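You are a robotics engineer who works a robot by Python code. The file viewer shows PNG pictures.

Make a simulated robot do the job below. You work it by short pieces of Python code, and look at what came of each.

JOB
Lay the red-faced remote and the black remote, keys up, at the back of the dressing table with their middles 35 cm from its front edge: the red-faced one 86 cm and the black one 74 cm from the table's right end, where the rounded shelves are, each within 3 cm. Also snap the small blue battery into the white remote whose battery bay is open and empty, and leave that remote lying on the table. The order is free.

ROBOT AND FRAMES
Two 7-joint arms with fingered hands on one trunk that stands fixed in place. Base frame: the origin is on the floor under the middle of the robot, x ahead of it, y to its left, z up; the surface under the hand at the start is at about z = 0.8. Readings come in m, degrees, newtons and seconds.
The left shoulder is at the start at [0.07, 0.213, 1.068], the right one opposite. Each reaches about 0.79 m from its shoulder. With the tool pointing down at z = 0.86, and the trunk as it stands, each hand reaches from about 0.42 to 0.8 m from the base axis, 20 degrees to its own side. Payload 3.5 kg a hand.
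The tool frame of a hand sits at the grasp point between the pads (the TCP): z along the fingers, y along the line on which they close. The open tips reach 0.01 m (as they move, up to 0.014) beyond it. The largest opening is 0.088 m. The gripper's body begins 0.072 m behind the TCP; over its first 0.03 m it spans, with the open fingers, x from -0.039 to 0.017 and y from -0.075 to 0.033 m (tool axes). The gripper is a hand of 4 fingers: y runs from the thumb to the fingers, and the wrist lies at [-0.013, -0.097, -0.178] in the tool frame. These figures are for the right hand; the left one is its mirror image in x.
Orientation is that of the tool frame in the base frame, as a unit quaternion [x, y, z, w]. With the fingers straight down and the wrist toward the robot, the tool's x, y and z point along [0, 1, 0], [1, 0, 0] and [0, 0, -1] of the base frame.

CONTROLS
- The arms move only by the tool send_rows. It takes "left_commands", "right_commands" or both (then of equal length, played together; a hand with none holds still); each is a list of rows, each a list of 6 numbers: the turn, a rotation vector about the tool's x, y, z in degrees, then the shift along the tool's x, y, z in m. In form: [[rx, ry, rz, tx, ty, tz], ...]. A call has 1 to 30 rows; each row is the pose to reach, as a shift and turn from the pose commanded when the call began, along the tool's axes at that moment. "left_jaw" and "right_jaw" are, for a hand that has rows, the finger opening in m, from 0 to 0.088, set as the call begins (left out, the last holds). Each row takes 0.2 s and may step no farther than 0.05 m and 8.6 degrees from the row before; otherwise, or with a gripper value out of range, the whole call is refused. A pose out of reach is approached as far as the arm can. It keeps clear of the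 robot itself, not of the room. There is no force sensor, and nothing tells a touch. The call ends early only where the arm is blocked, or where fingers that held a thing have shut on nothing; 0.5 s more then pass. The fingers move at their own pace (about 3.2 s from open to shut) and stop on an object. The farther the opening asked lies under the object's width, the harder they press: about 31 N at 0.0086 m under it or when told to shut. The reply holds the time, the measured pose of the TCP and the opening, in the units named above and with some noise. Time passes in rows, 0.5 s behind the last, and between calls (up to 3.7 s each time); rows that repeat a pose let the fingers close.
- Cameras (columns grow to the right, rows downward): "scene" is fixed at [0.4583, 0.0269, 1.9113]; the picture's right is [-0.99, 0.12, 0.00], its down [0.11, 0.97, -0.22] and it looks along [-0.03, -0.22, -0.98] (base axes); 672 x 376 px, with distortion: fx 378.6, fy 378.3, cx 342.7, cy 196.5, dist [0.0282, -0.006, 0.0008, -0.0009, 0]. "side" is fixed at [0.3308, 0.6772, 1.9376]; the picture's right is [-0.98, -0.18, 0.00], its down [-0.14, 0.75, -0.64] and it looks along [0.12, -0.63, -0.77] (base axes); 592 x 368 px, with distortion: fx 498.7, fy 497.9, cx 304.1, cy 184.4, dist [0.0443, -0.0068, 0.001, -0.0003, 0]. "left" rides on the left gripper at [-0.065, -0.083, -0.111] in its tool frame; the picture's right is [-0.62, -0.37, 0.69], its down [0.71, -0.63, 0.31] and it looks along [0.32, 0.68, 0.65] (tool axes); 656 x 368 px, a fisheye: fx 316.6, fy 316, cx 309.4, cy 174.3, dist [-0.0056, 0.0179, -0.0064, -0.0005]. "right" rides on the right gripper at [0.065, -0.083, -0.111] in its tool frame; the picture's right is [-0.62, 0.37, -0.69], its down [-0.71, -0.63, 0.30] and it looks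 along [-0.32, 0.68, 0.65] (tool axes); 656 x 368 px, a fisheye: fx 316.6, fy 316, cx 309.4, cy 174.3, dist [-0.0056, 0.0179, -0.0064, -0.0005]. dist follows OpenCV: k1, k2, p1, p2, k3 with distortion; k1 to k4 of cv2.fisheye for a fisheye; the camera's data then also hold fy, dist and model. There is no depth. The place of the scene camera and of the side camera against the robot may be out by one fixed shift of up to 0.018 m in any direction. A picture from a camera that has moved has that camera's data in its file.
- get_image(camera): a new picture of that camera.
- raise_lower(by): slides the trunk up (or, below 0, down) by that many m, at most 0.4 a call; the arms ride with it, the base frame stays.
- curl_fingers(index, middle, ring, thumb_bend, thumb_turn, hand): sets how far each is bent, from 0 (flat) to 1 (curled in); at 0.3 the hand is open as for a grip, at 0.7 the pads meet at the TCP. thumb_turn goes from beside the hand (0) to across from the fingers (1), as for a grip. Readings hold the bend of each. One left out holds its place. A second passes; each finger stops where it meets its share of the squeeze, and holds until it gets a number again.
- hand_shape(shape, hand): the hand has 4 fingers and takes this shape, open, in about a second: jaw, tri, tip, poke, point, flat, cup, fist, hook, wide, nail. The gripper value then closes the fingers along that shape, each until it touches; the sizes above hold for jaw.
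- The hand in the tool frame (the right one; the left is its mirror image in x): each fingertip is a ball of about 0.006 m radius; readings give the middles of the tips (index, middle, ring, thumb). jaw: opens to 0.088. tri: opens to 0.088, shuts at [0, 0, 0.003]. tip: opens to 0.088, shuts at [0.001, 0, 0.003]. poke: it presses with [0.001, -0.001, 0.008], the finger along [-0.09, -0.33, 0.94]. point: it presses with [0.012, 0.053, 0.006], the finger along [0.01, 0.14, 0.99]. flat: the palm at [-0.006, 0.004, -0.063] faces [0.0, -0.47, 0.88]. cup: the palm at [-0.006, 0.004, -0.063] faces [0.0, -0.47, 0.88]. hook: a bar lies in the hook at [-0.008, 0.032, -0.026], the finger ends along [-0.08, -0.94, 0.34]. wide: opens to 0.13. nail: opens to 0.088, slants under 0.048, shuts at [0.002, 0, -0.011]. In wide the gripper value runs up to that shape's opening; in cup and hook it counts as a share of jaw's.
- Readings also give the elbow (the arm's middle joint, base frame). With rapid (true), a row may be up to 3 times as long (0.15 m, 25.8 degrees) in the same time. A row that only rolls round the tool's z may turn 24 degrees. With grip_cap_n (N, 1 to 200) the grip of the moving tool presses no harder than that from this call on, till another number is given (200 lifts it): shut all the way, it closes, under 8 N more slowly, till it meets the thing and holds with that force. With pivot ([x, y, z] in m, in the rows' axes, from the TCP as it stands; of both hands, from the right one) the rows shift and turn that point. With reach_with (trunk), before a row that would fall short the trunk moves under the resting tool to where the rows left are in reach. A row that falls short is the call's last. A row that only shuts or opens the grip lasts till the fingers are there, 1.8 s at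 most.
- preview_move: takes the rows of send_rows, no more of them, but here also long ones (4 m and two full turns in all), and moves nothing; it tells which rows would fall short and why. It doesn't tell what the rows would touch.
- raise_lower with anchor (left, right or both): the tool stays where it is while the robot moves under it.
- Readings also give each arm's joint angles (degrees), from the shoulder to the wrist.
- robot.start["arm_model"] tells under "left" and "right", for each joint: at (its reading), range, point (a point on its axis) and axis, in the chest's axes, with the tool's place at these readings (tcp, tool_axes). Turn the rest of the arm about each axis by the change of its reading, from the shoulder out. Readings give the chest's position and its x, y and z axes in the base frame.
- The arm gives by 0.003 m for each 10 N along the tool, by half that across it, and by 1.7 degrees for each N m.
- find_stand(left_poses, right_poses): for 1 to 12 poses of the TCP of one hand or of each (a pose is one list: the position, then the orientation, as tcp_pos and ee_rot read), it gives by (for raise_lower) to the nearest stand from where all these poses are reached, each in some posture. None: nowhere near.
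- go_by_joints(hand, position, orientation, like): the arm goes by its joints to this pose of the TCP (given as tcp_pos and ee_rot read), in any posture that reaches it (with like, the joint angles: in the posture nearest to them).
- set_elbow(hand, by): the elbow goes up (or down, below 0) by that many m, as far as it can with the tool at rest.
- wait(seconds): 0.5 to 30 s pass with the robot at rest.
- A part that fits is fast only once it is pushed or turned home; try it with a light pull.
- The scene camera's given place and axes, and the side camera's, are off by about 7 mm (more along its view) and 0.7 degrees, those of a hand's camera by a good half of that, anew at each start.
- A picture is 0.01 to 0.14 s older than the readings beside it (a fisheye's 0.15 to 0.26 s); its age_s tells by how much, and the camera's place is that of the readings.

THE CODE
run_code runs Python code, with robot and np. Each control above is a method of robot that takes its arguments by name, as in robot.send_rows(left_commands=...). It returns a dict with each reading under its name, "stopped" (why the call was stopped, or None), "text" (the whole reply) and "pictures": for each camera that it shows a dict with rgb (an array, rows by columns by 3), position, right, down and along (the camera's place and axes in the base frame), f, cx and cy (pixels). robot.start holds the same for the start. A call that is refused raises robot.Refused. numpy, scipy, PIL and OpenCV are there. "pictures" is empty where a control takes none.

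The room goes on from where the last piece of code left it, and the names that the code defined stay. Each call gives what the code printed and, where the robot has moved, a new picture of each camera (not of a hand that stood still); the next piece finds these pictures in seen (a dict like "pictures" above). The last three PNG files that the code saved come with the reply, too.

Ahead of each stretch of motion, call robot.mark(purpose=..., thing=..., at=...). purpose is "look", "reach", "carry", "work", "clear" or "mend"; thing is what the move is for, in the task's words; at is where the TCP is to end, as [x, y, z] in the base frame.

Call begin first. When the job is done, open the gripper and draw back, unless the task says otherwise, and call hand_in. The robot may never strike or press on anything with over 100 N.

Request:
begin()

```text
The code runs in /workdir/runs/start0.
time: 0.0
left_tcp_pos: [0.5627, 0.02, 1.091]
left_ee_rot: [0.707, 0.707, 0.0, -0.001]
left_opening: 0.0875
left_shape: jaw
left_bend: [0.3, 0.3, 0.3, 0.3, 0.97]
left_fingertips: [[-0.0056, 0.0493, 0.0018], [0.0092, 0.0494, 0.0028], [0.0232, 0.0499, -0.0004], [0.0004, -0.0497, 0.0003]]
left_joint angles: [151.5, -2.9, 43.1, 79.5, 45.7, -32.0, -5.0]
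left_elbow: [0.2305, 0.1772, 1.316]
right_tcp_pos: [0.4209, -0.3729, 1.0358]
right_ee_rot: [0.707, 0.707, 0.001, 0.0]
right_opening: 0.0876
right_shape: jaw
right_bend: [0.3, 0.3, 0.3, 0.3, 0.97]
right_fingertips: [[0.0049, 0.0488, 0.0022], [-0.0094, 0.0502, 0.0032], [-0.0232, 0.0498, -0.0003], [-0.0002, -0.05, 0.001]]
right_joint angles: [166.1, -6.3, -53.1, 120.3, -44.7, -19.5, -18.9]
right_elbow: [0.1554, -0.2024, 1.3503]
trunk travel left (down, up): [-0.631, 0.209]
chest position: [0.0023, -0.0012, 1.0667]
chest axes: [[1.0, -0.0002, -0.0026], [0.0002, 1.0, 0.001], [0.0026, -0.001, 1.0]]
at 0 s; pictures: scene, right, left, side
```

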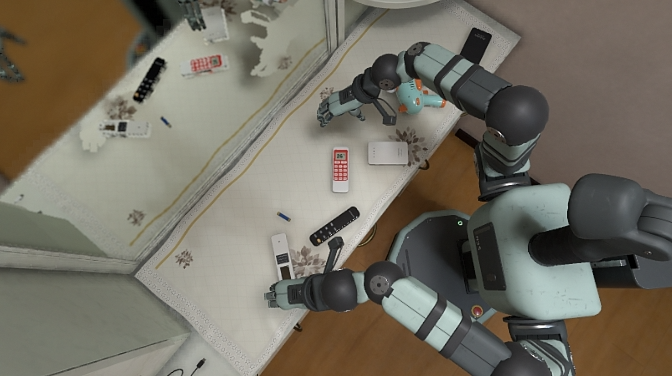

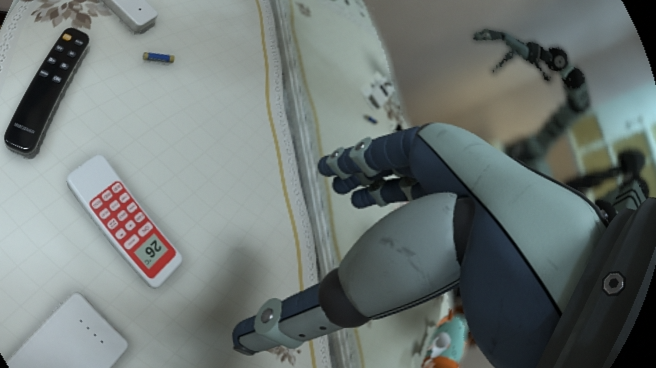

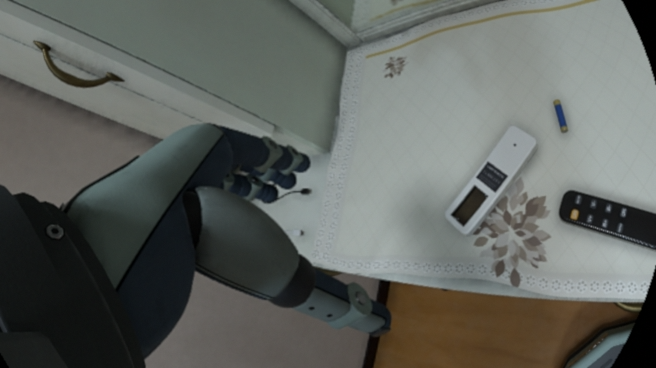

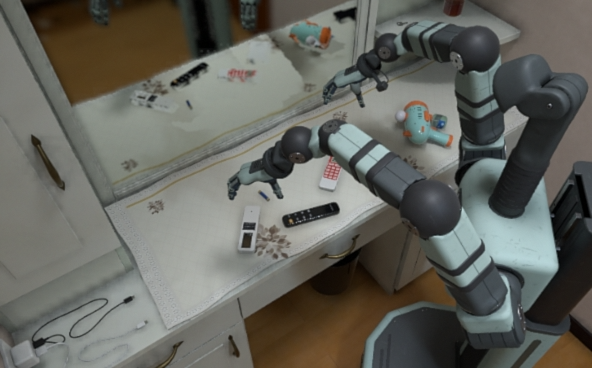

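```python
import numpy as np, cv2, json
from PIL import Image
S=robot.start
print(S.keys())
for k,p in S['pictures'].items():
    print(k,{a:b for a,b in p.items() if a!='rgb'}, p['rgb'].shape)
print(json.dumps(S['arm_model'],default=lambda o: np.array(o).tolist()))
def save(p,name,sc=3,crop=None):
    im=p['rgb'] if isinstance(p,dict) else p
    if crop: im=im[crop[1]:crop[3],crop[0]:crop[2]]
    im=cv2.resize(np.ascontiguousarray(im),None,fx=sc,fy=sc,interpolation=cv2.INTER_CUBIC)
    Image.fromarray(im).save(name)
P0=S['pictures']
save(P0['scene'],'scene0.png');save(P0['side'],'side0.png')
```

```text
dict_keys(['stopped', 'text', 'time', 'left_tcp_pos', 'left_ee_rot', 'left_opening', 'left_shape', 'left_bend', 'left_fingertips', 'left_joint angles', 'left_elbow', 'right_tcp_pos', 'right_ee_rot', 'right_opening', 'right_shape', 'right_bend', 'right_fingertips', 'right_joint angles', 'right_elbow', 'trunk travel left (down, up)', 'chest position', 'chest axes', 'pictures', 'arm_model'])
scene {'position': array([0.4583, 0.0269, 1.9113]), 'right': array([-0.9933,  0.1154,  0.    ]), 'down': array([ 0.1125,  0.9687, -0.2212]), 'along': array([-0.0255, -0.2197, -0.9752]), 'f': 378.6, 'cx': 342.7, 'cy': 196.5, 'fy': 378.3, 'dist': array([ 0.0282, -0.006 ,  0.0008, -0.0009,  0.    ]), 'model': 'radial', 'age_s': 0.08} (376, 672, 3)
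right {'position': array([ 0.3379, -0.3068,  1.1457]), 'right': array([ 0.3693, -0.6203,  0.692 ]), 'down': array([-0.63  , -0.7145, -0.3043]), 'along': array([ 0.6832, -0.3236, -0.6546]), 'f': 316.6, 'cx': 309.4, 'cy': 174.3, 'fy': 316.0, 'dist': array([-0.0056,  0.0179, -0.0064, -0.0005]), 'model': 'fisheye', 'age_s': 0.186} (368, 656, 3)
left {'position': array([ 0.479 , -0.0459,  1.2023]), 'right': array([-0.369 , -0.6191, -0.6933]), 'down': array([-0.6304,  0.7149, -0.3028]), 'along': array([ 0.683 ,  0.3253, -0.654 ]), 'f': 316.6, 'cx': 309.4, 'cy': 174.3, 'fy': 316.0, 'dist': array([-0.0056,  0.0179, -0.0064, -0.0005]), 'model': 'fisheye', 'age_s': 0.197} (368, 656, 3)
side {'position': array([0.3308, 0.6772, 1.9376]), 'right': array([-0.9828, -0.1844,  0.    ]), 'down': array([-0.1415,  0.7541, -0.6414]), 'along': array([ 0.1183, -0.6304, -0.7672]), 'f': 498.7, 'cx': 304.1, 'cy': 184.4, 'fy': 497.9, 'dist': array([ 0.0443, -0.0068,  0.001 , -0.0003,  0.    ]), 'model': 'radial', 'age_s': 0.067} (368, 592, 3)
{"left": {"at": [151.52, -2.91, 43.1, 79.53, 45.66, -31.97, -5.01], "range": [[-66.0, 170.0], [-23.0, 147.0], [-147.0, 147.0], [2.0, 144.0], [-84.0, 84.0], [-115.0, 115.0], [-172.0, 172.0]], "point": [[0.0672, 0.1464, 0.0002], [0.0672, 0.2139, 0.0001], [0.1092, 0.2095, 0.078], [0.2252, 0.1794, 0.2487], [0.3909, 0.0308, 0.229], [0.4584, 0.0341, 0.2033], [0.4917, 0.034, 0.1595]], "axis": [[0.0, -1.0, 0.001], [-0.8802, 0.0005, 0.4746], [-0.474, 0.05, -0.8791], [0.619, 0.7289, -0.2923], [0.3523, 0.075, 0.9329], [0.0694, -0.9961, 0.0538], [-0.6052, 0.0009, 0.7961]], "slides": [false, false, false, false, false, false, false], "tcp": [0.5561, 0.0213, 0.0259], "tool_axes": [[0.0002, 1.0, -0.0009], [1.0, -0.0002, 0.0042], [0.0042, -0.0009, -1.0]]}, "right": {"at": [166.13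, -6.33, -53.08, 120.29, -44.66, -19.45, -18.92], "range": [[-66.0, 170.0], [-23.0, 147.0], [-147.0, 147.0], [2.0, 144.0], [-84.0, 84.0], [-115.0, 115.0], [-172.0, 172.0]], "point": [[0.0672, -0.1444, 0.0005], [0.0672, -0.2119, 0.0005], [0.0881, -0.202, 0.086], [0.1543, -0.2021, 0.2838], [0.2583, -0.3754, 0.1885], [0.3177, -0.3832, 0.148], [0.351, -0.3832, 0.1042]], "axis": [[0.0, -1.0, 0.001], [0.9715, -0.0002, -0.2372], [0.2358, 0.1112, 0.9654], [0.761, 0.5968, -0.2546], [-0.5084, 0.3048, -0.8054], [-0.258, -0.9462, -0.1952], [0.6054, -0.0008, -0.7959]], "slides": [false, false, false, false, false, false, false], "tcp": [0.4154, -0.3708, -0.0294], "tool_axes": [[-0.0001, 1.0, -0.0011], [1.0, 0.0001, 0.0045], [0.0045, -0.0011, -1.0]]}}
at 0 s; pictures: side0.png
```

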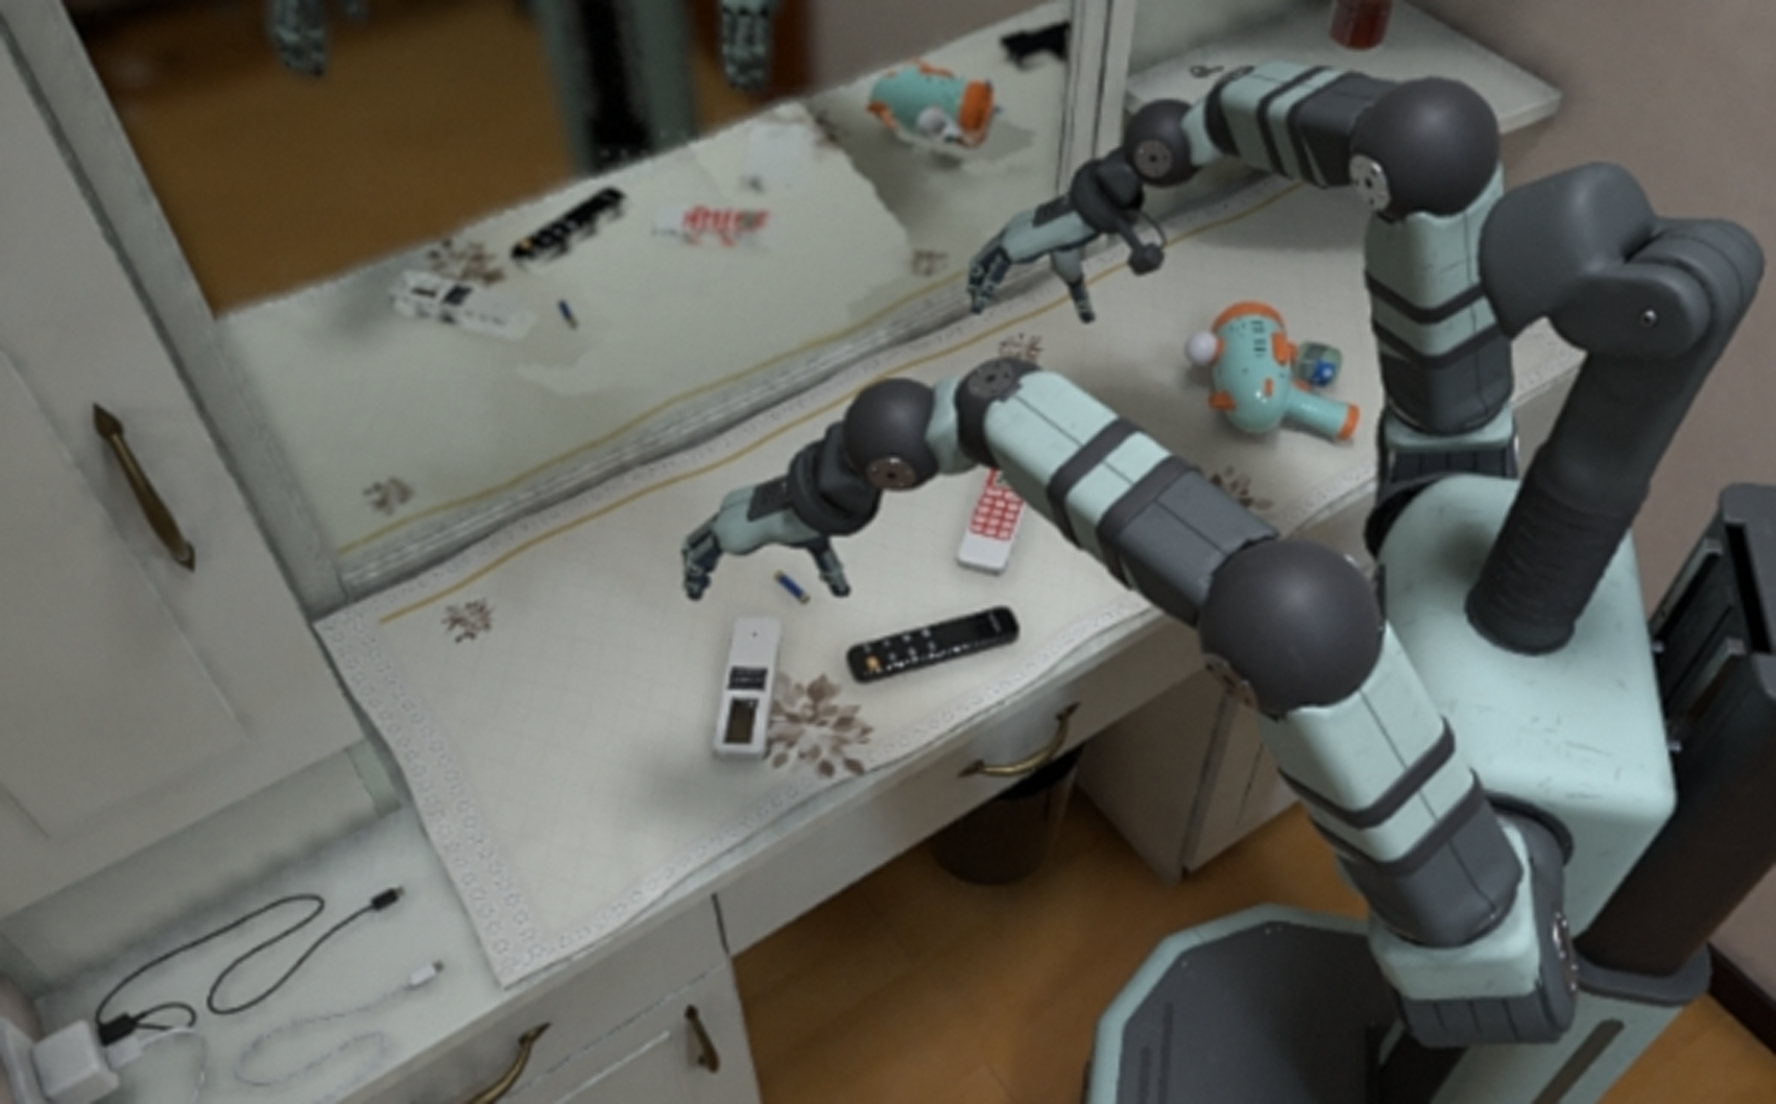

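View /workdir/runs/start0/scene0.png

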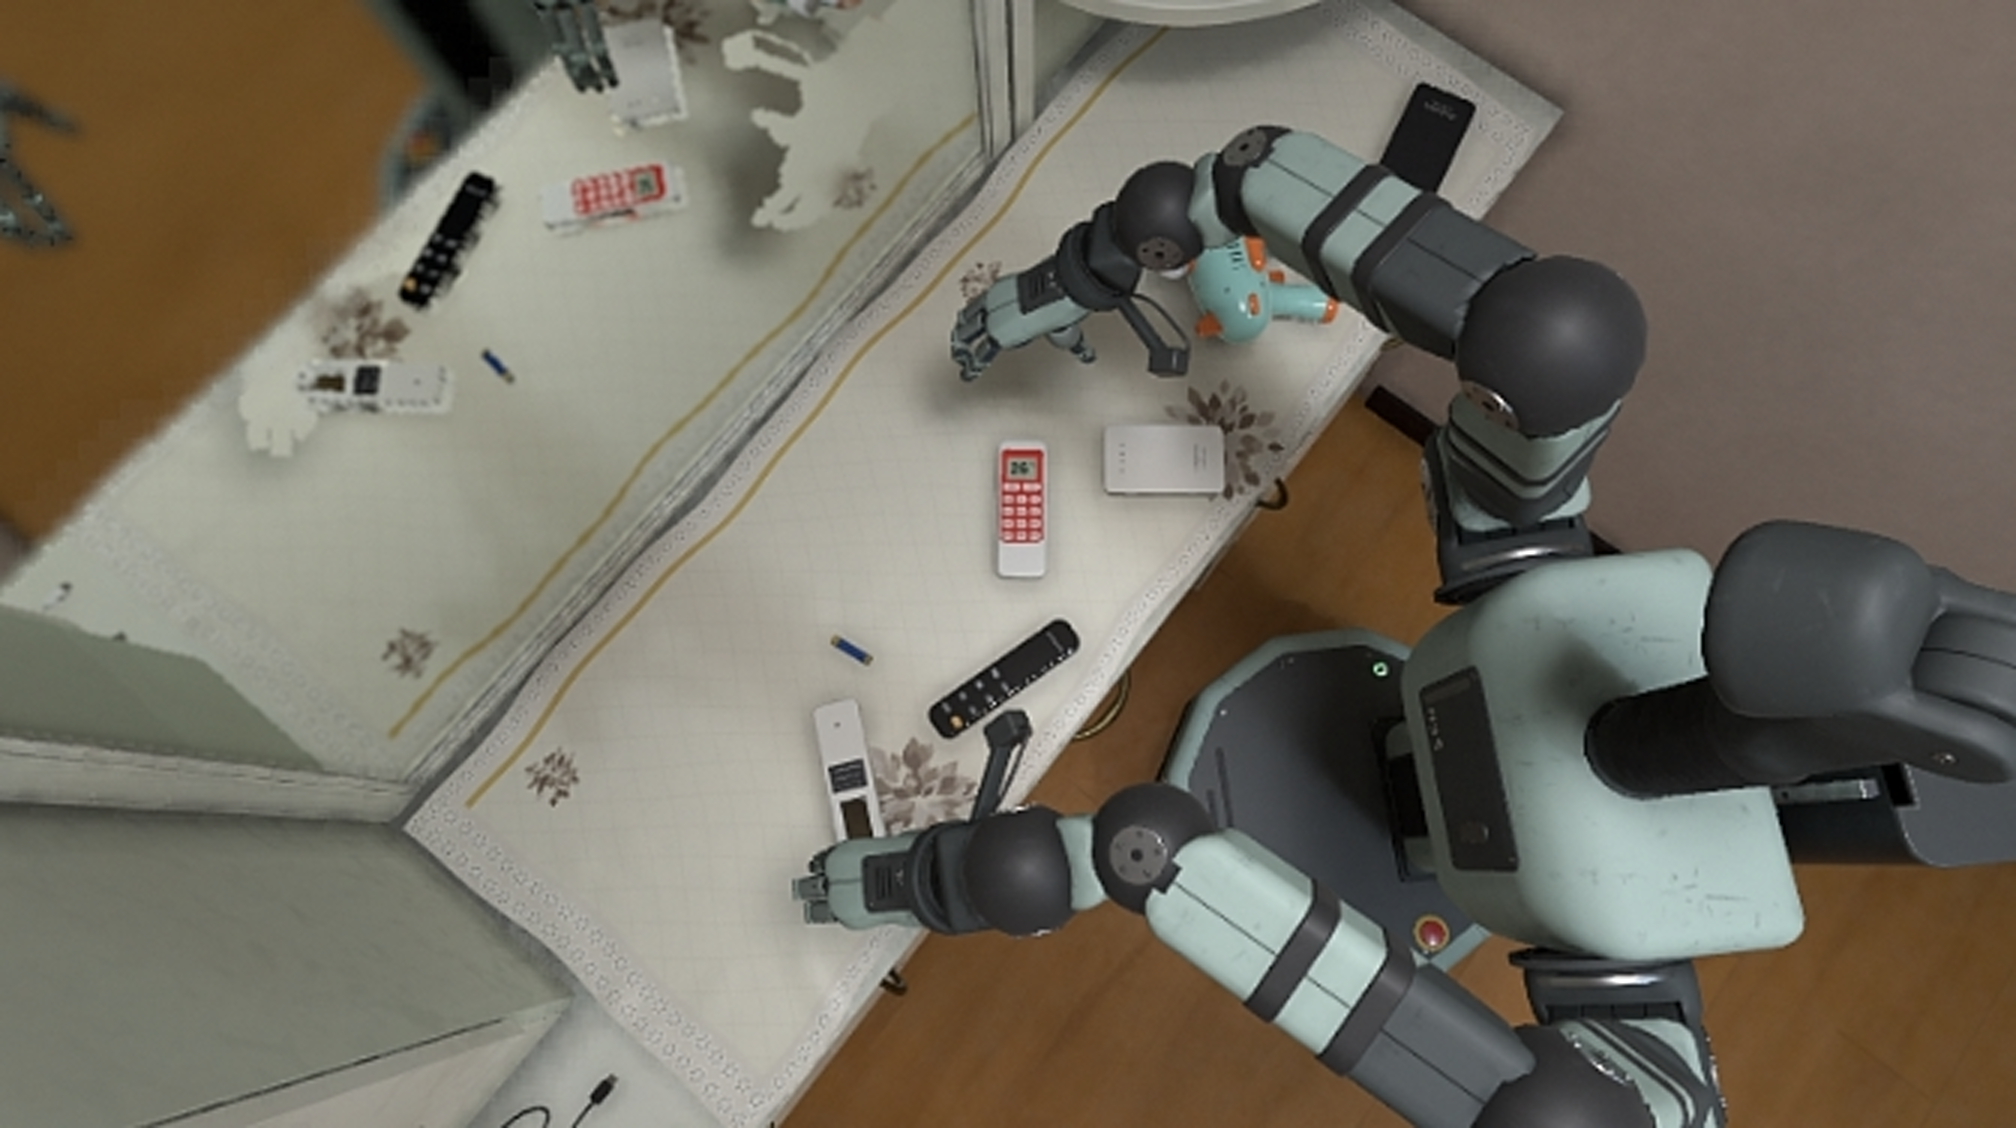

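```python
save(P0['left'],'a_left.png');save(P0['right'],'a_right.png');save(P0['scene'],'a_scene.png')
import os;print(os.listdir('.'))
```

```text
['now.json', '.link', '.new', '.mark', 'a_right.png', 'side0.png', '.shown', 'scene0.png', 'printed.txt', 'a_scene.png', 'pics', 'a_left.png']
at 0 s; pictures: a_left.png, a_right.png
```

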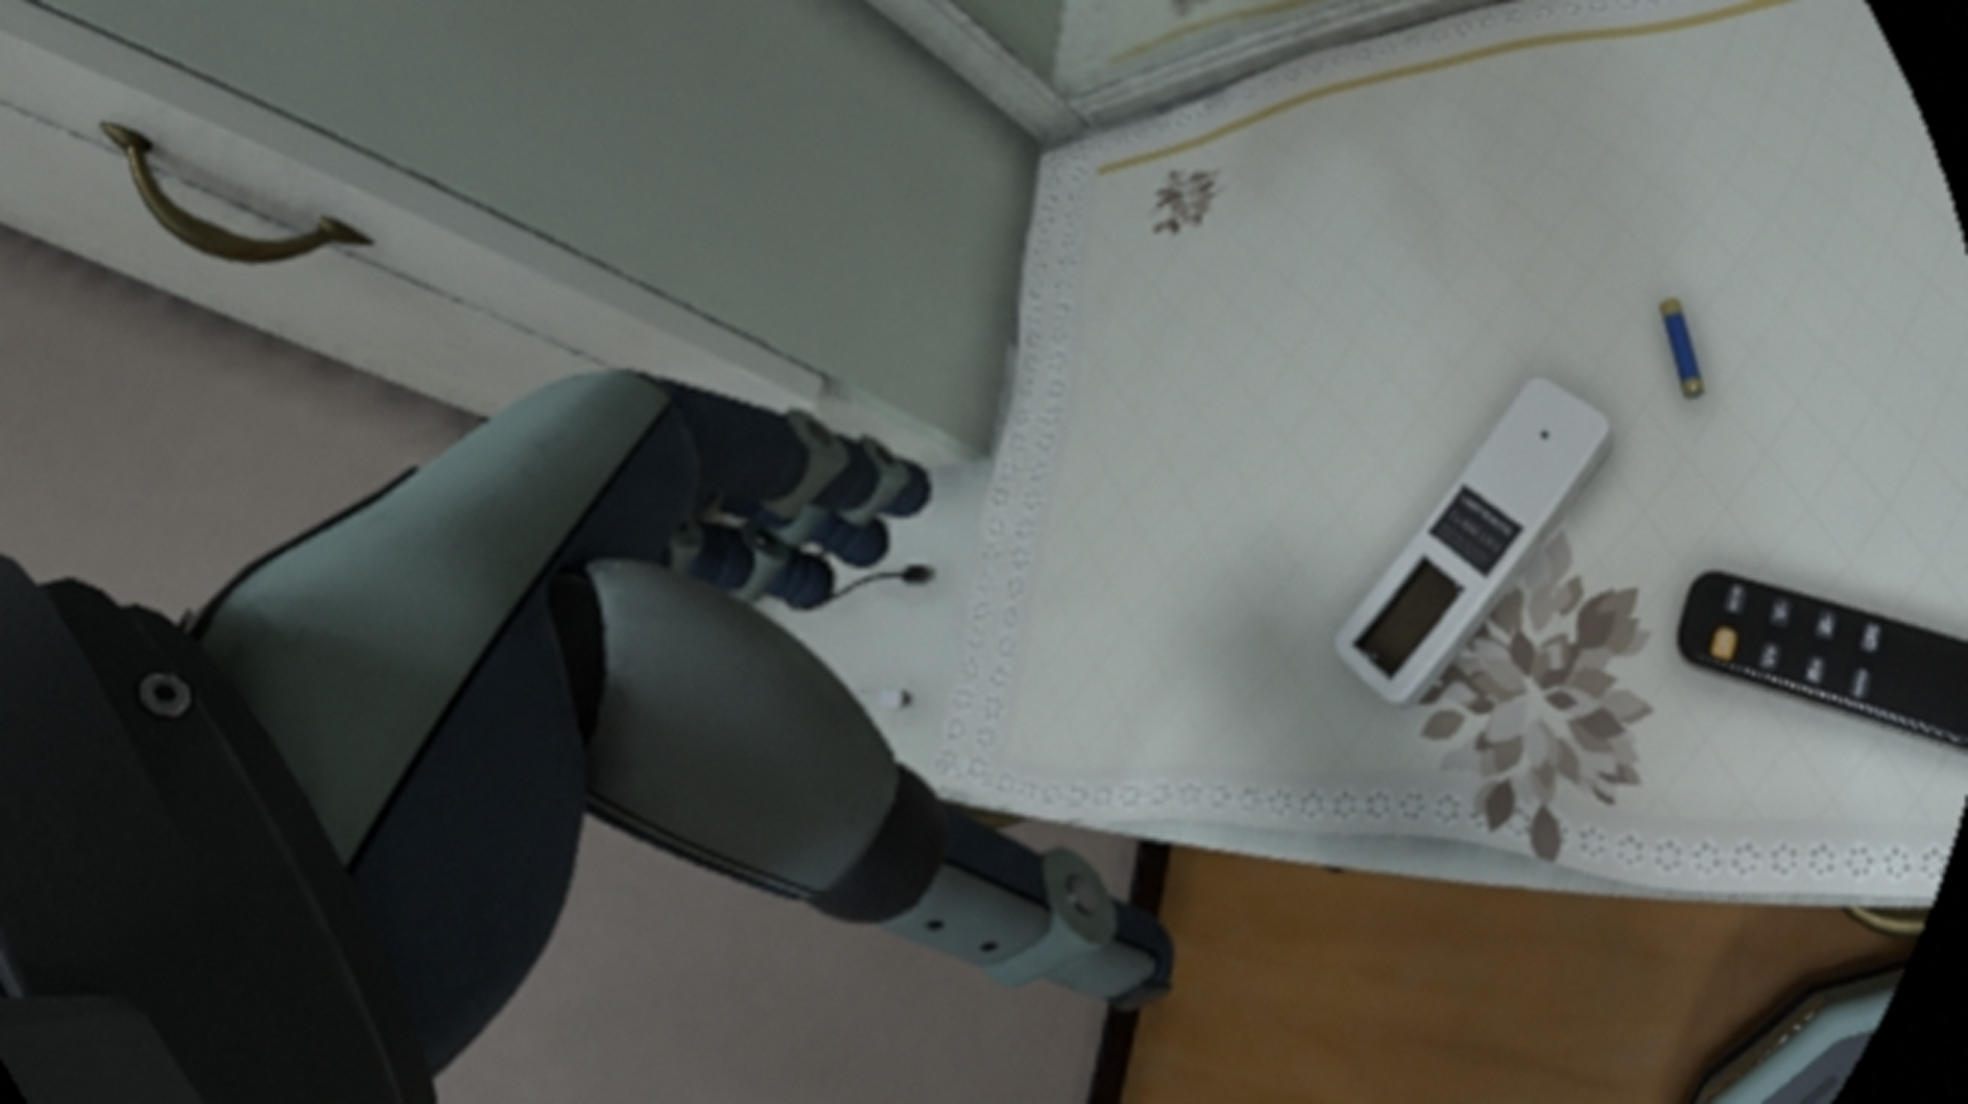

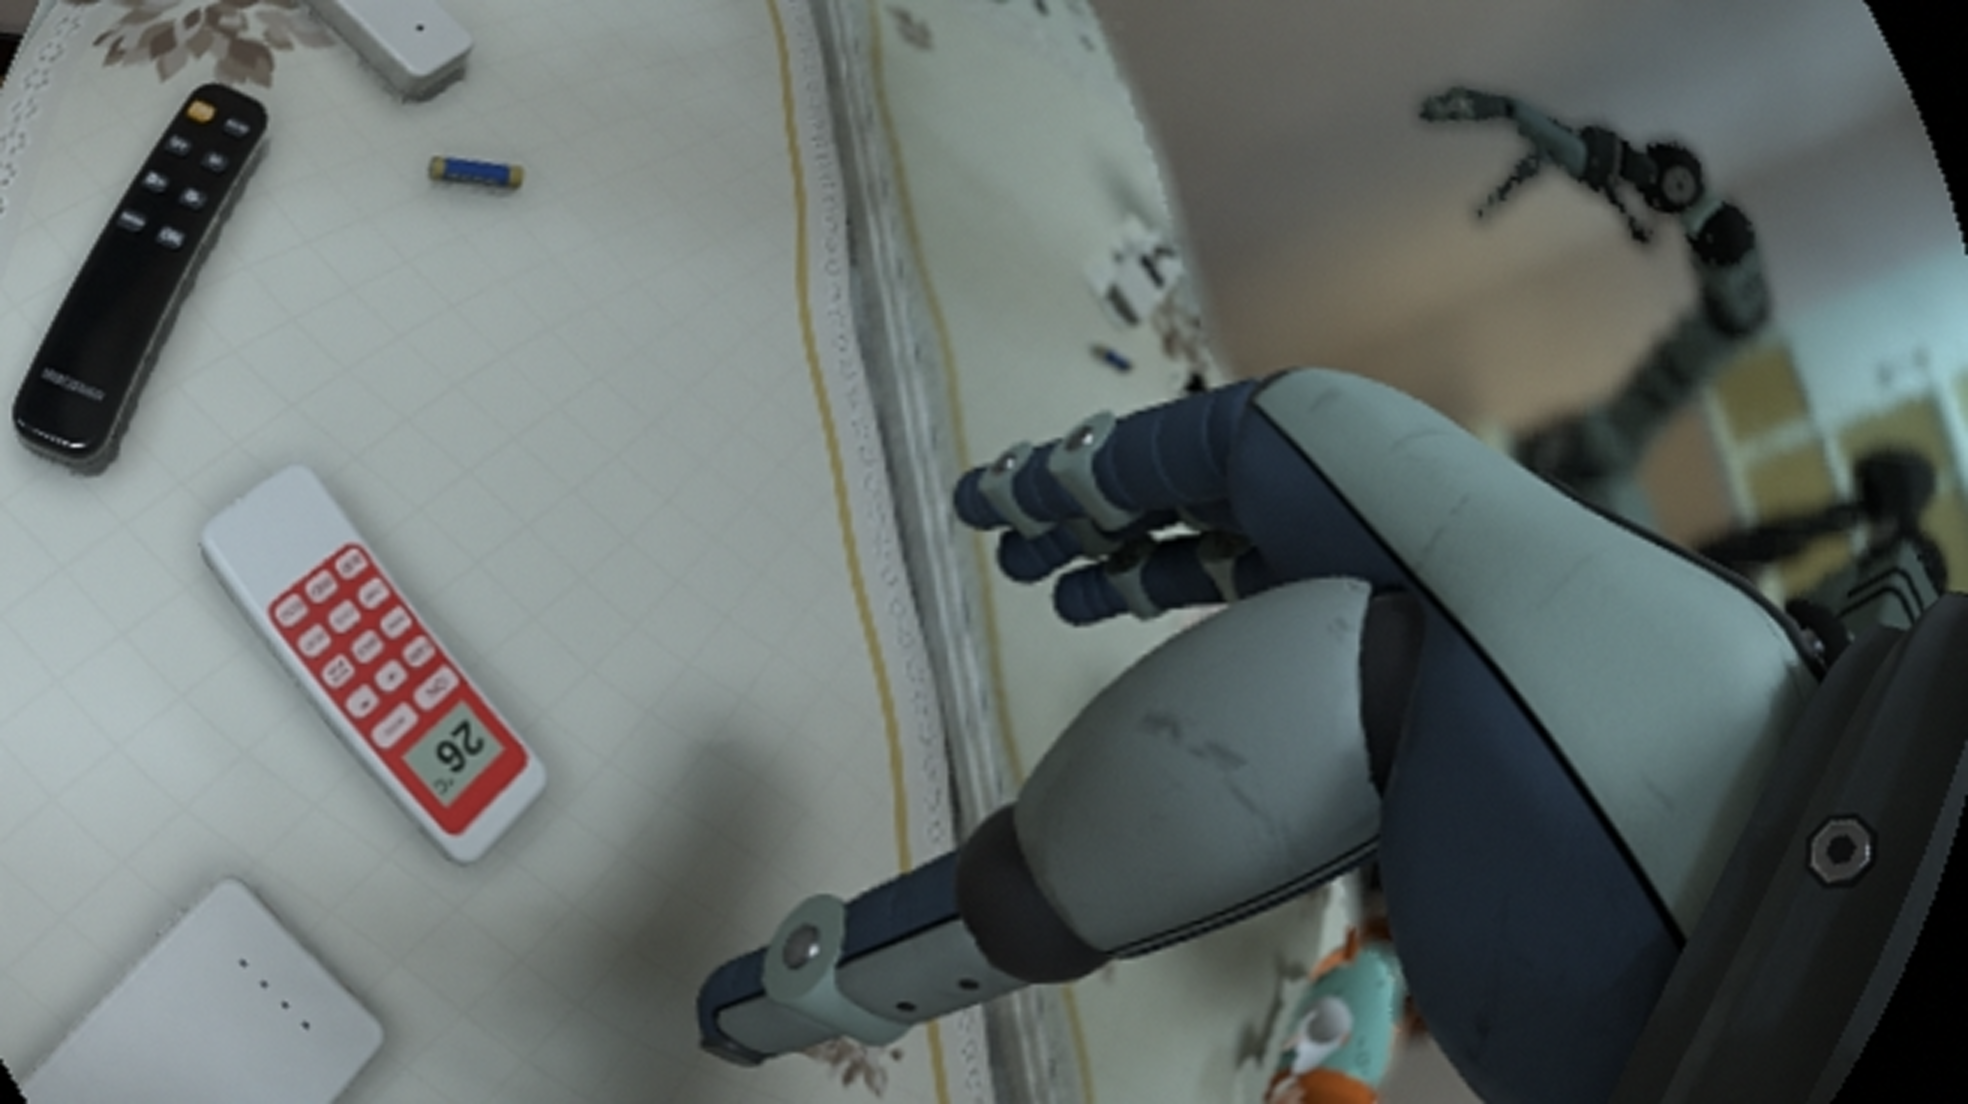

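```python
from scipy.spatial.transform import Rotation as Rot
from scipy.optimize import least_squares
np.set_printoptions(precision=4,suppress=True,linewidth=160)
def Kof(p): return np.array([[p['f'],0,p['cx']],[0,p.get('fy',p['f']),p['cy']],[0,0,1.]])
def Rof(p): 
    R=np.array([p['right'],p['down'],p['along']]).T
    u,s,vt=np.linalg.svd(R); return u@vt
def ray(p,uv):
    pt=np.array(uv,float).reshape(1,1,2)
    if p['model']=='fisheye': n=cv2.fisheye.undistortPoints(pt,Kof(p),np.array(p['dist'],float).reshape(4,1))
    else: n=cv2.undistortPoints(pt,Kof(p),np.array(p['dist'],float))
    d=Rof(p)@np.array([*n.ravel(),1.]); return d/np.linalg.norm(d)
def onz(p,uv,z):
    d=ray(p,uv); o=np.array(p['position']); return o+d*(z-o[2])/d[2]
def proj(p,X):
    X=np.atleast_2d(np.array(X,float)); c=(X-np.array(p['position']))@Rof(p)
    k=p['dist']
    if p['model']=='fisheye':
        r=np.hypot(c[:,0],c[:,1]); th=np.arctan2(r,c[:,2]); td=th*(1+k[0]*th**2+k[1]*th**4+k[2]*th**6+k[3]*th**8)
        x=c[:,0]/r*td;y=c[:,1]/r*td
    else:
        a=c[:,0]/c[:,2];b=c[:,1]/c[:,2];r2=a*a+b*b;g=1+k[0]*r2+k[1]*r2**2+k[4]*r2**3
        x=a*g+2*k[2]*a*b+k[3]*(r2+2*a*a);y=b*g+k[2]*(r2+2*b*b)+2*k[3]*a*b
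    out=np.c_[p['f']*x+p['cx'],p['fy']*y+p['cy']]
    return out[0] if len(out)==1 else out
def tri(obs):
    A=np.zeros((3,3));b=np.zeros(3)
    for p,uv in obs:
        d=ray(p,uv);M=np.eye(3)-np.outer(d,d);A+=M;b+=M@np.array(p['position'])
    X=np.linalg.solve(A,b)
    return X,[np.round(proj(p,X)-uv,1) for p,uv in obs]
def avg(cam,n=6):
    ims=[]
    for i in range(n):
        r=robot.get_image(camera=cam); p=r['pictures'][cam]; ims.append(p['rgb'].astype(float))
    p=dict(p); p['rgb']=np.clip(np.mean(ims,0).round(),0,255).astype(np.uint8); p['t']=r.get('time'); return p
def zoom(p,name,crop,sc=8,marks=None,step=10,gain=1.0):
    im=p['rgb'][crop[1]:crop[3],crop[0]:crop[2]].astype(float)*gain
    im=np.clip(im,0,255).astype(np.uint8)
    im=cv2.resize(np.ascontiguousarray(im),None,fx=sc,fy=sc,interpolation=cv2.INTER_CUBIC)
    T=lambda u,v:(int(round((u-crop[0]+.5)*sc-.5)),int(round((v-crop[1]+.5)*sc-.5)))
    for u in range(-(-crop[0]//step)*step,crop[2],step):
        x=T(u,0)[0]; cv2.line(im,(x,0),(x,8),(255,255,0),1); cv2.putText(im,str(u),(x-12,20),0,0.4,(255,255,0),1)
        for v in range(-(-crop[1]//step)*step,crop[3],step):
            cv2.circle(im,T(u,v),1,(0,255,255),-1)
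    for v in range(-(-crop[1]//step)*step,crop[3],step):
        y=T(0,v)[1]; cv2.line(im,(0,y),(8,y),(255,255,0),1); cv2.putText(im,str(v),(10,y+4),0,0.4,(255,255,0),1)
    if marks is not None:
        for m in marks: cv2.drawMarker(im,T(*m),(255,0,255),cv2.MARKER_CROSS,9,1)
    if name: Image.fromarray(im).save(name)
    return im
A0={c:avg(c) for c in ['scene','side','left','right']}
print({c:A0[c]['t'] for c in A0})
for c in ['left','right']: print(A0[c]['position'],P0[c]['position'])
zoom(A0['scene'],'z1.png',(255,130,425,290),7)
zoom(A0['left'],'z2.png',(430,85,610,250),7)
zoom(A0['side'],'z3.png',(220,145,360,265),8)
```

```text
{'scene': None, 'side': None, 'left': None, 'right': None}
[ 0.4795 -0.0459  1.2027] [ 0.479  -0.0459  1.2023]
[ 0.3383 -0.3067  1.1459] [ 0.3379 -0.3068  1.1457]
at 8 s; pictures: z1.png, z2.png, z3.png
```

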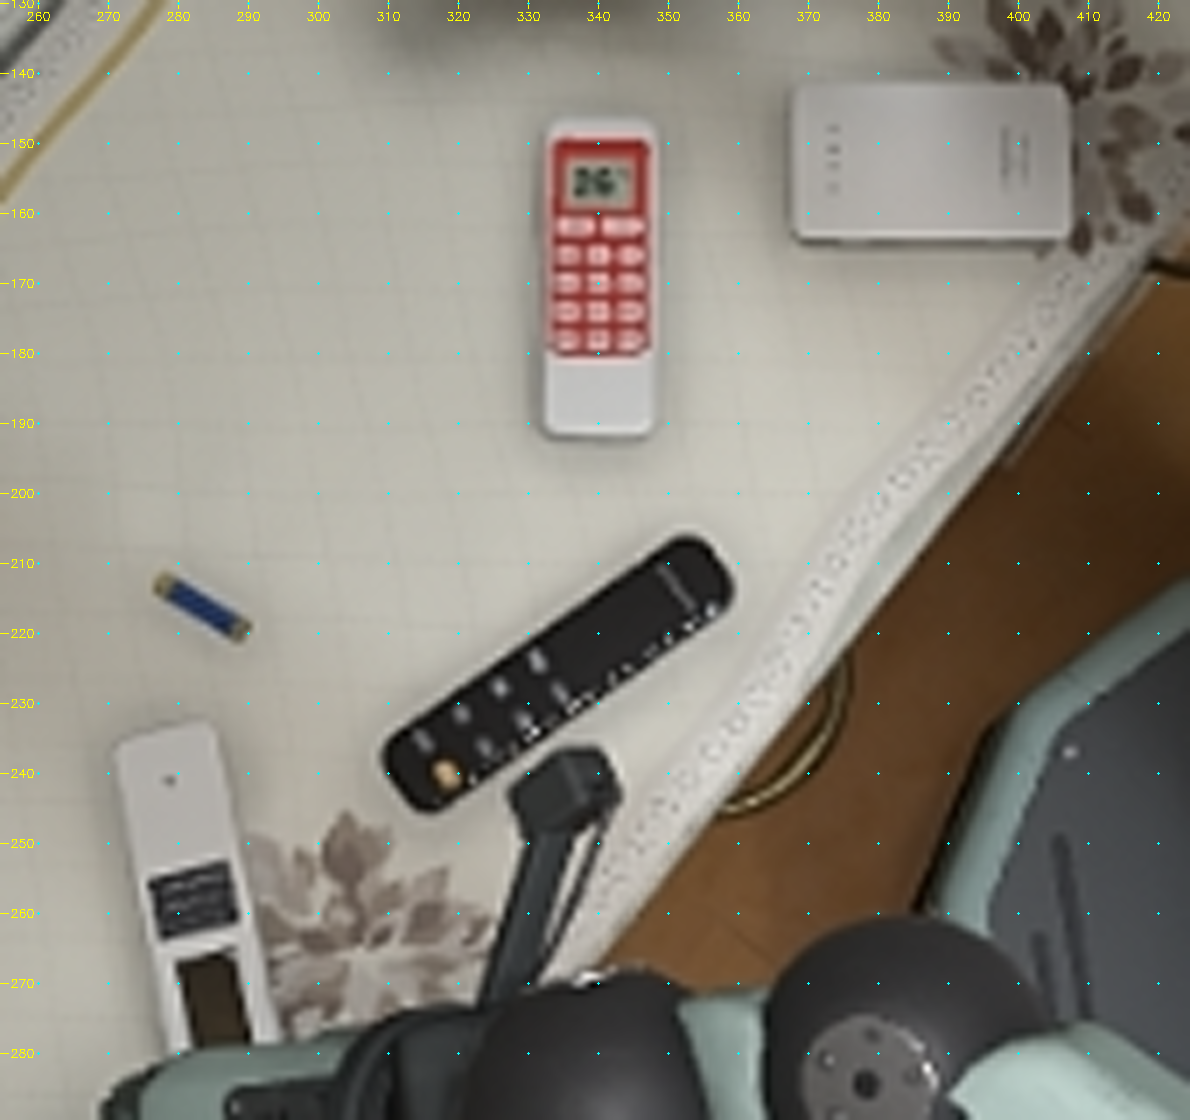

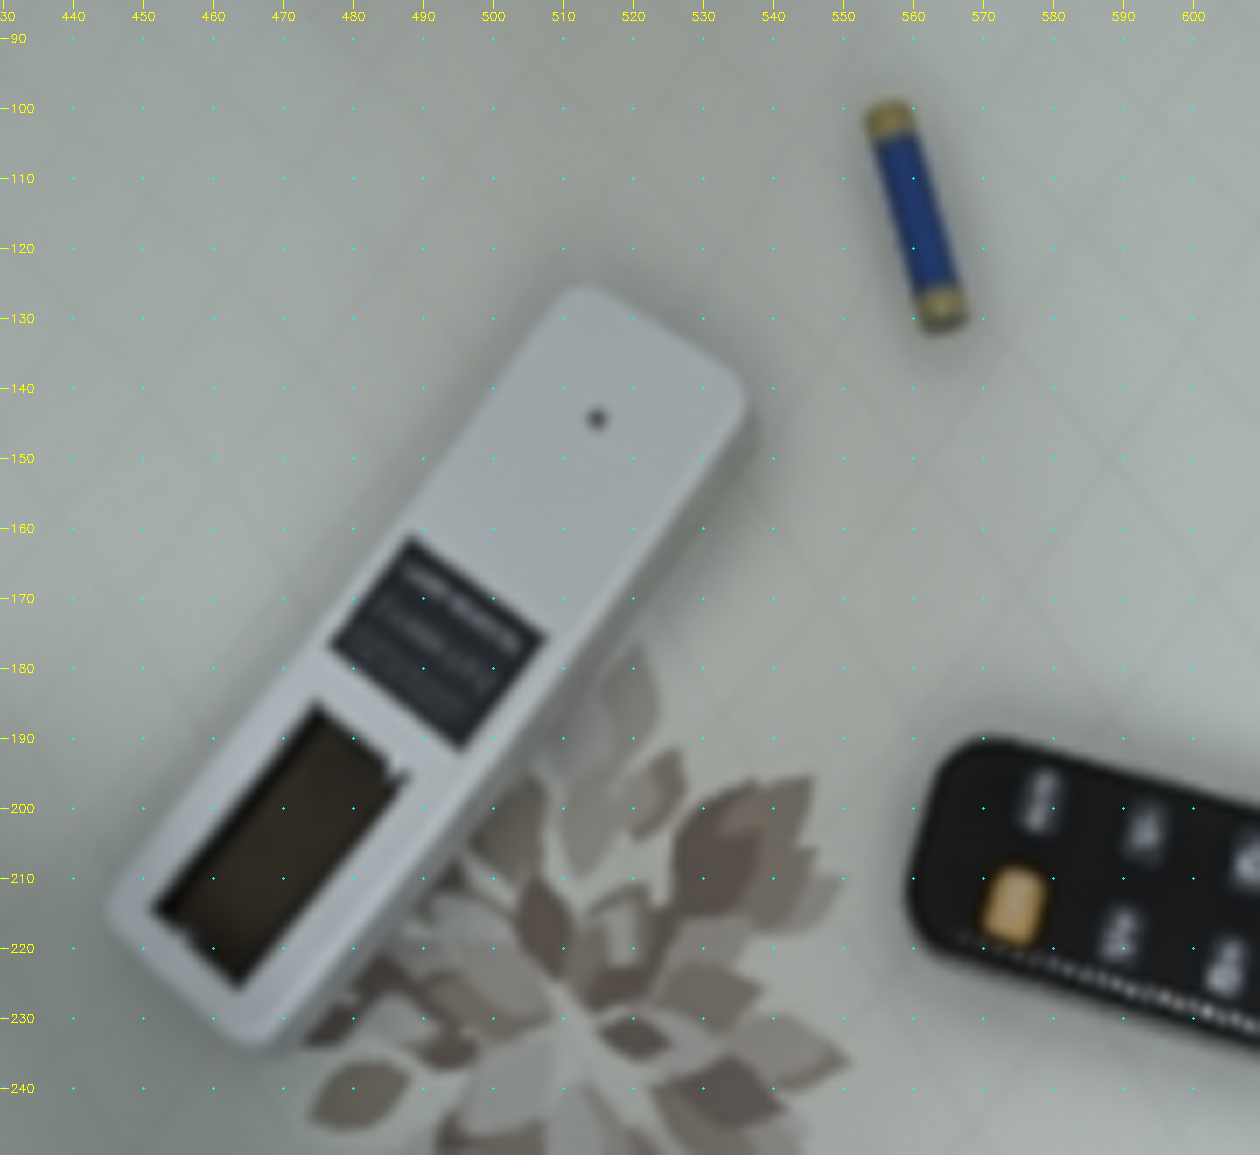

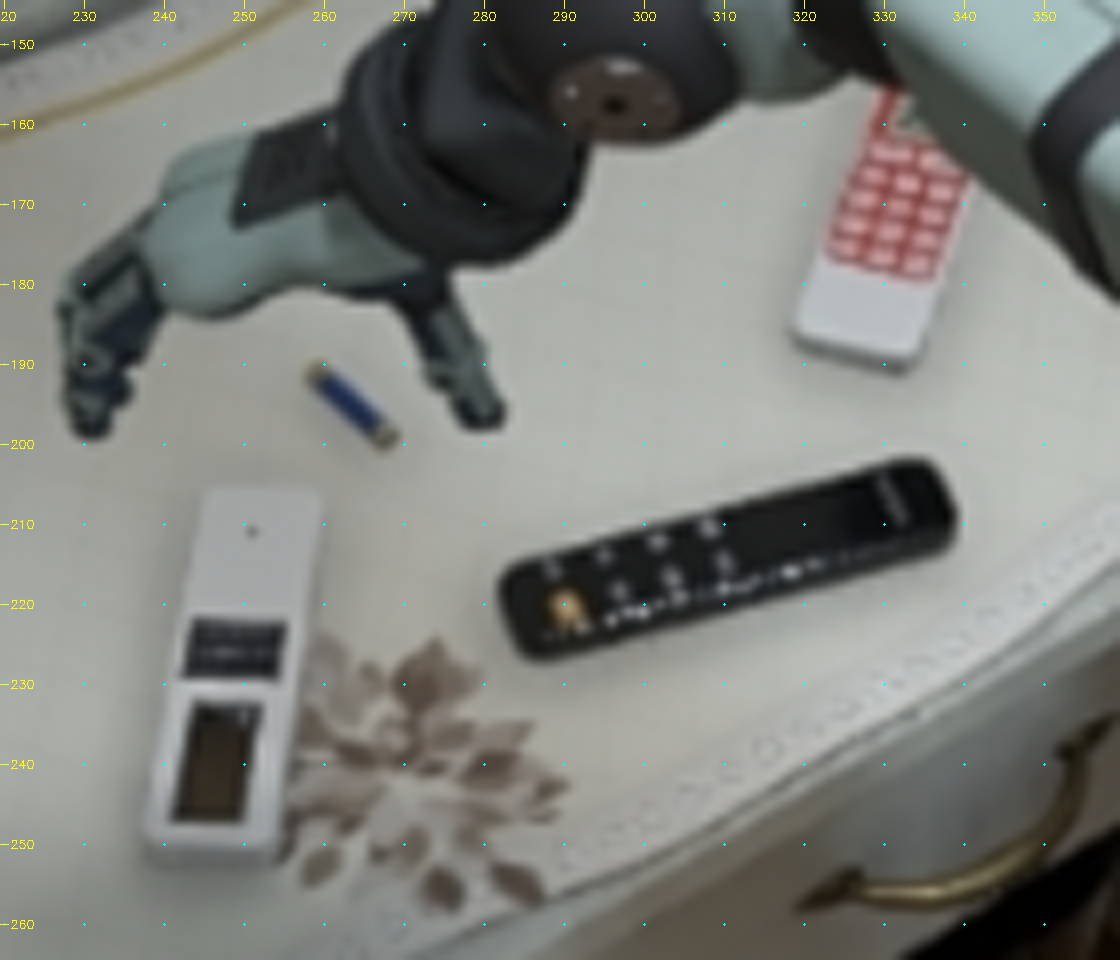

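```python
zoom(A0['right'],'z1.png',(0,0,200,170),6)
zoom(A0['right'],'z2.png',(20,140,220,368),5)
zoom(A0['scene'],'z3.png',(330,0,540,130),6)
```

```text
at 8 s; pictures: z1.png, z2.png, z3.png
```

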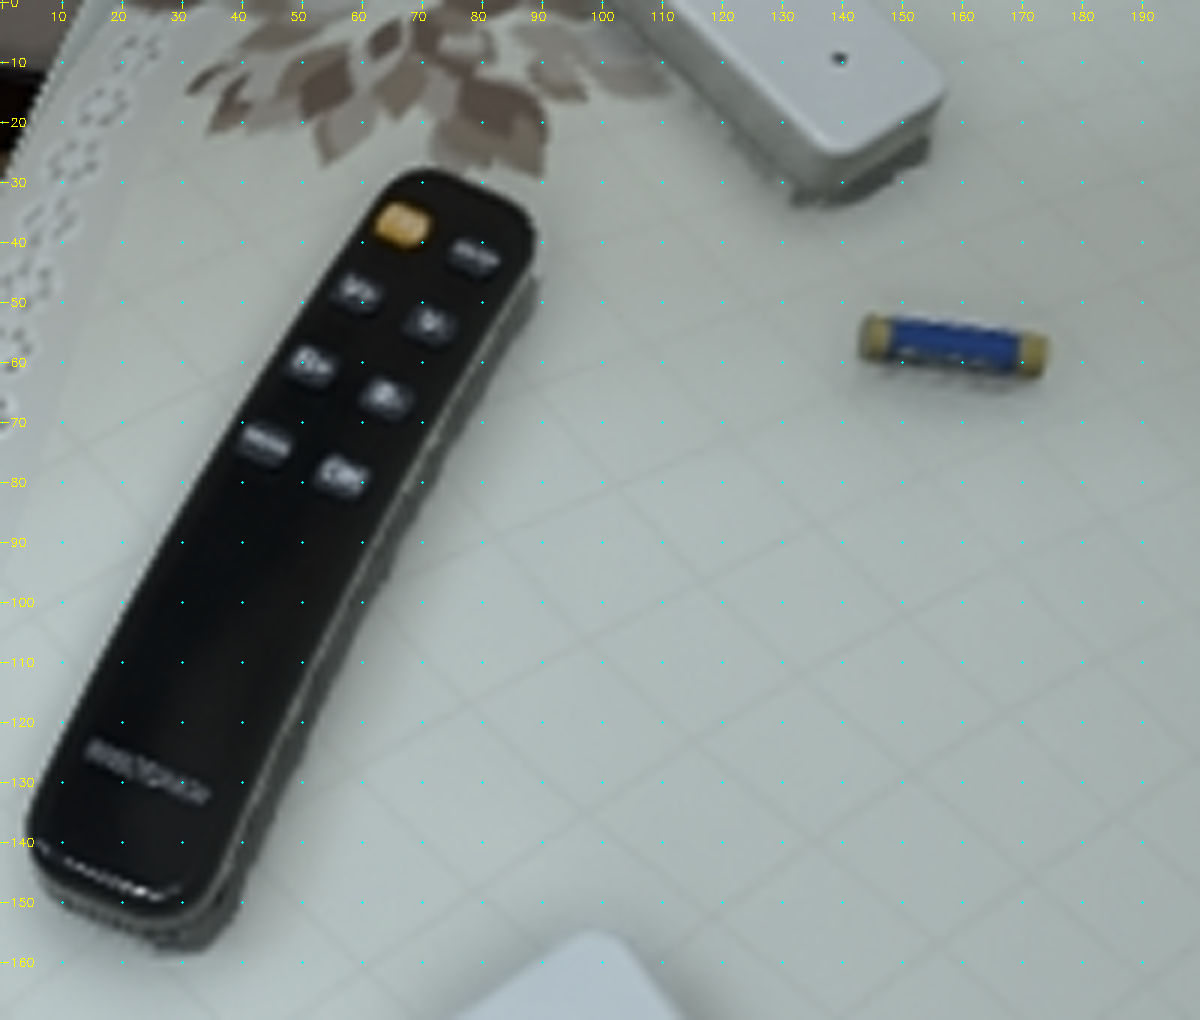

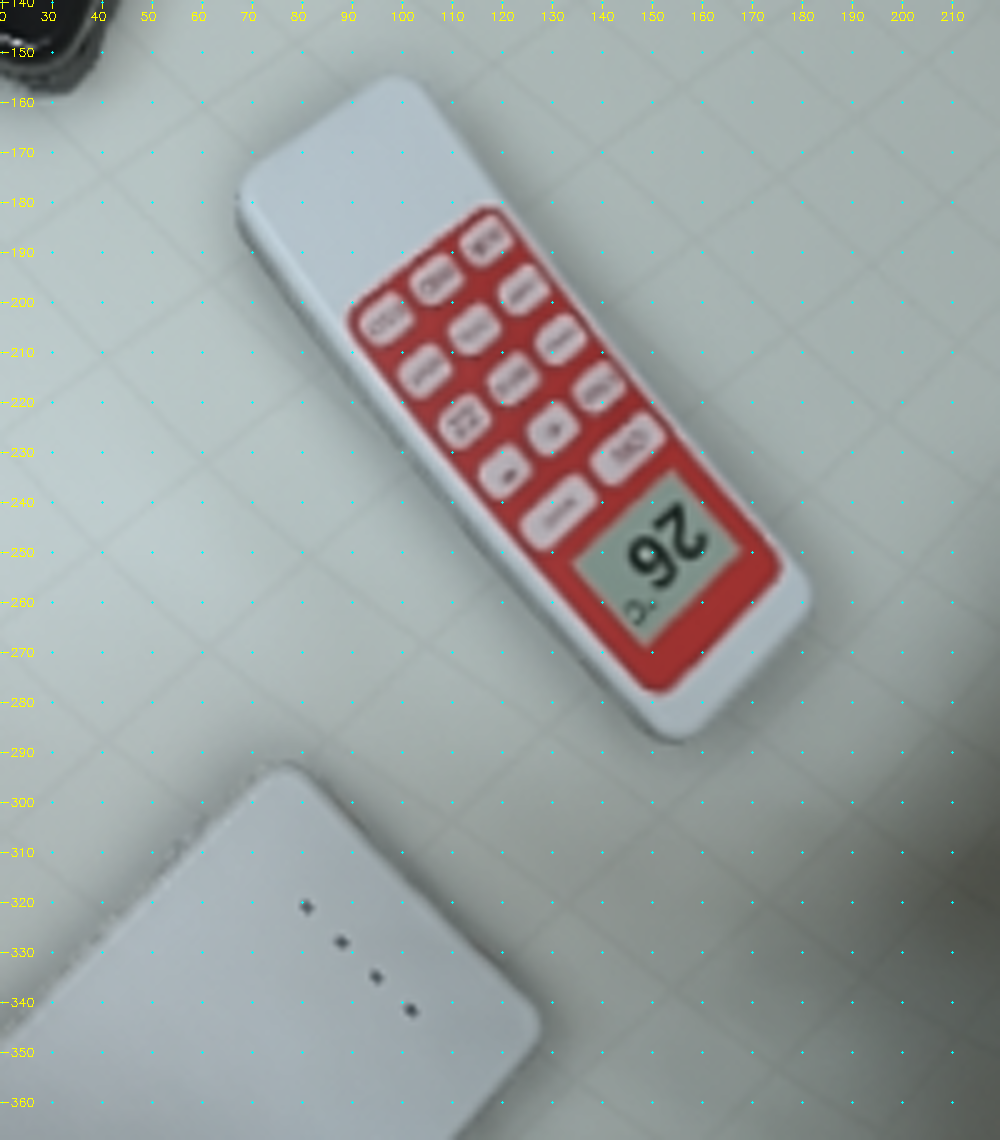

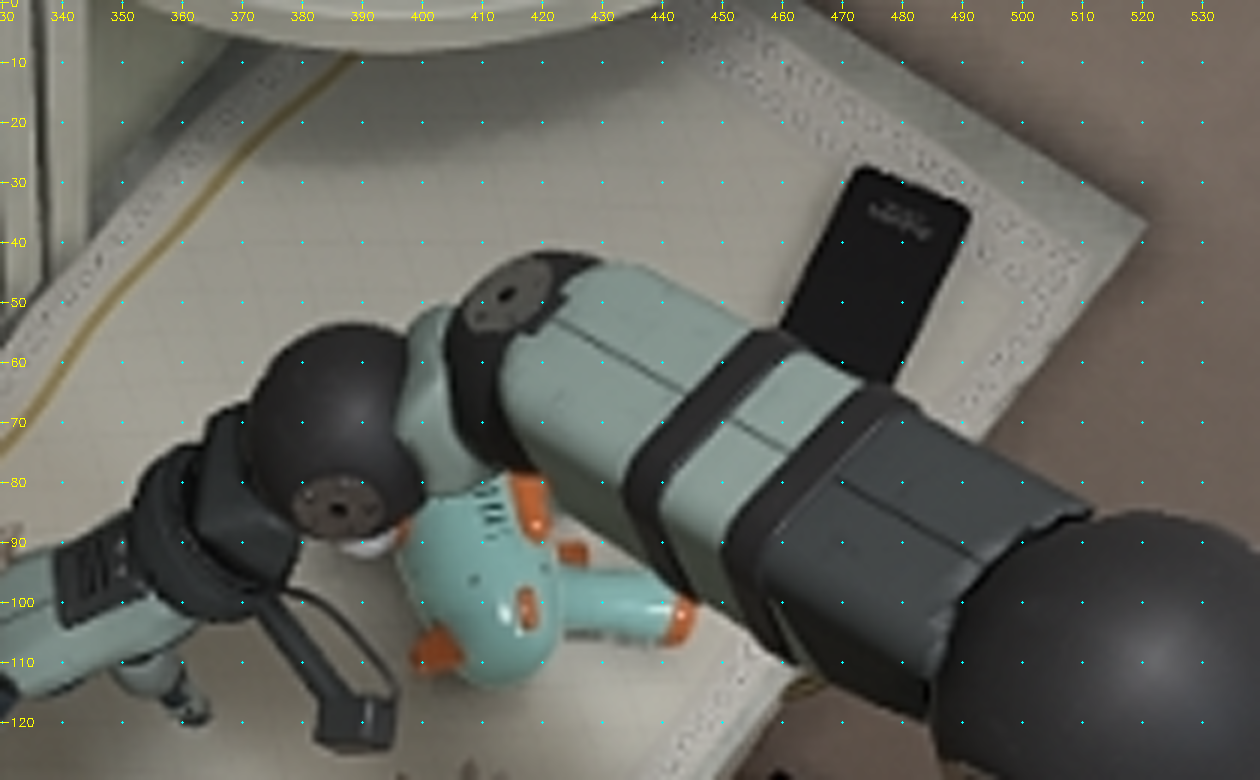

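```python
zoom(A0['side'],'z4.png',(360,0,560,190),6)
a=zoom(A0['side'],None,(95,175,195,235),8);b=zoom(A0['scene'],None,(120,230,220,290),8);c=zoom(A0['left'],None,(330,30,430,90),8)
Image.fromarray(np.vstack([a,b,c])).save('z5.png')
a=zoom(A0['side'],None,(140,290,240,350),8);b=zoom(A0['scene'],None,(220,316,320,376),8);c=zoom(A0['left'],None,(290,230,390,290),8)
Image.fromarray(np.vstack([a,b,c])).save('z6.png')
```

```text
at 8 s; pictures: z4.png, z5.png, z6.png
```

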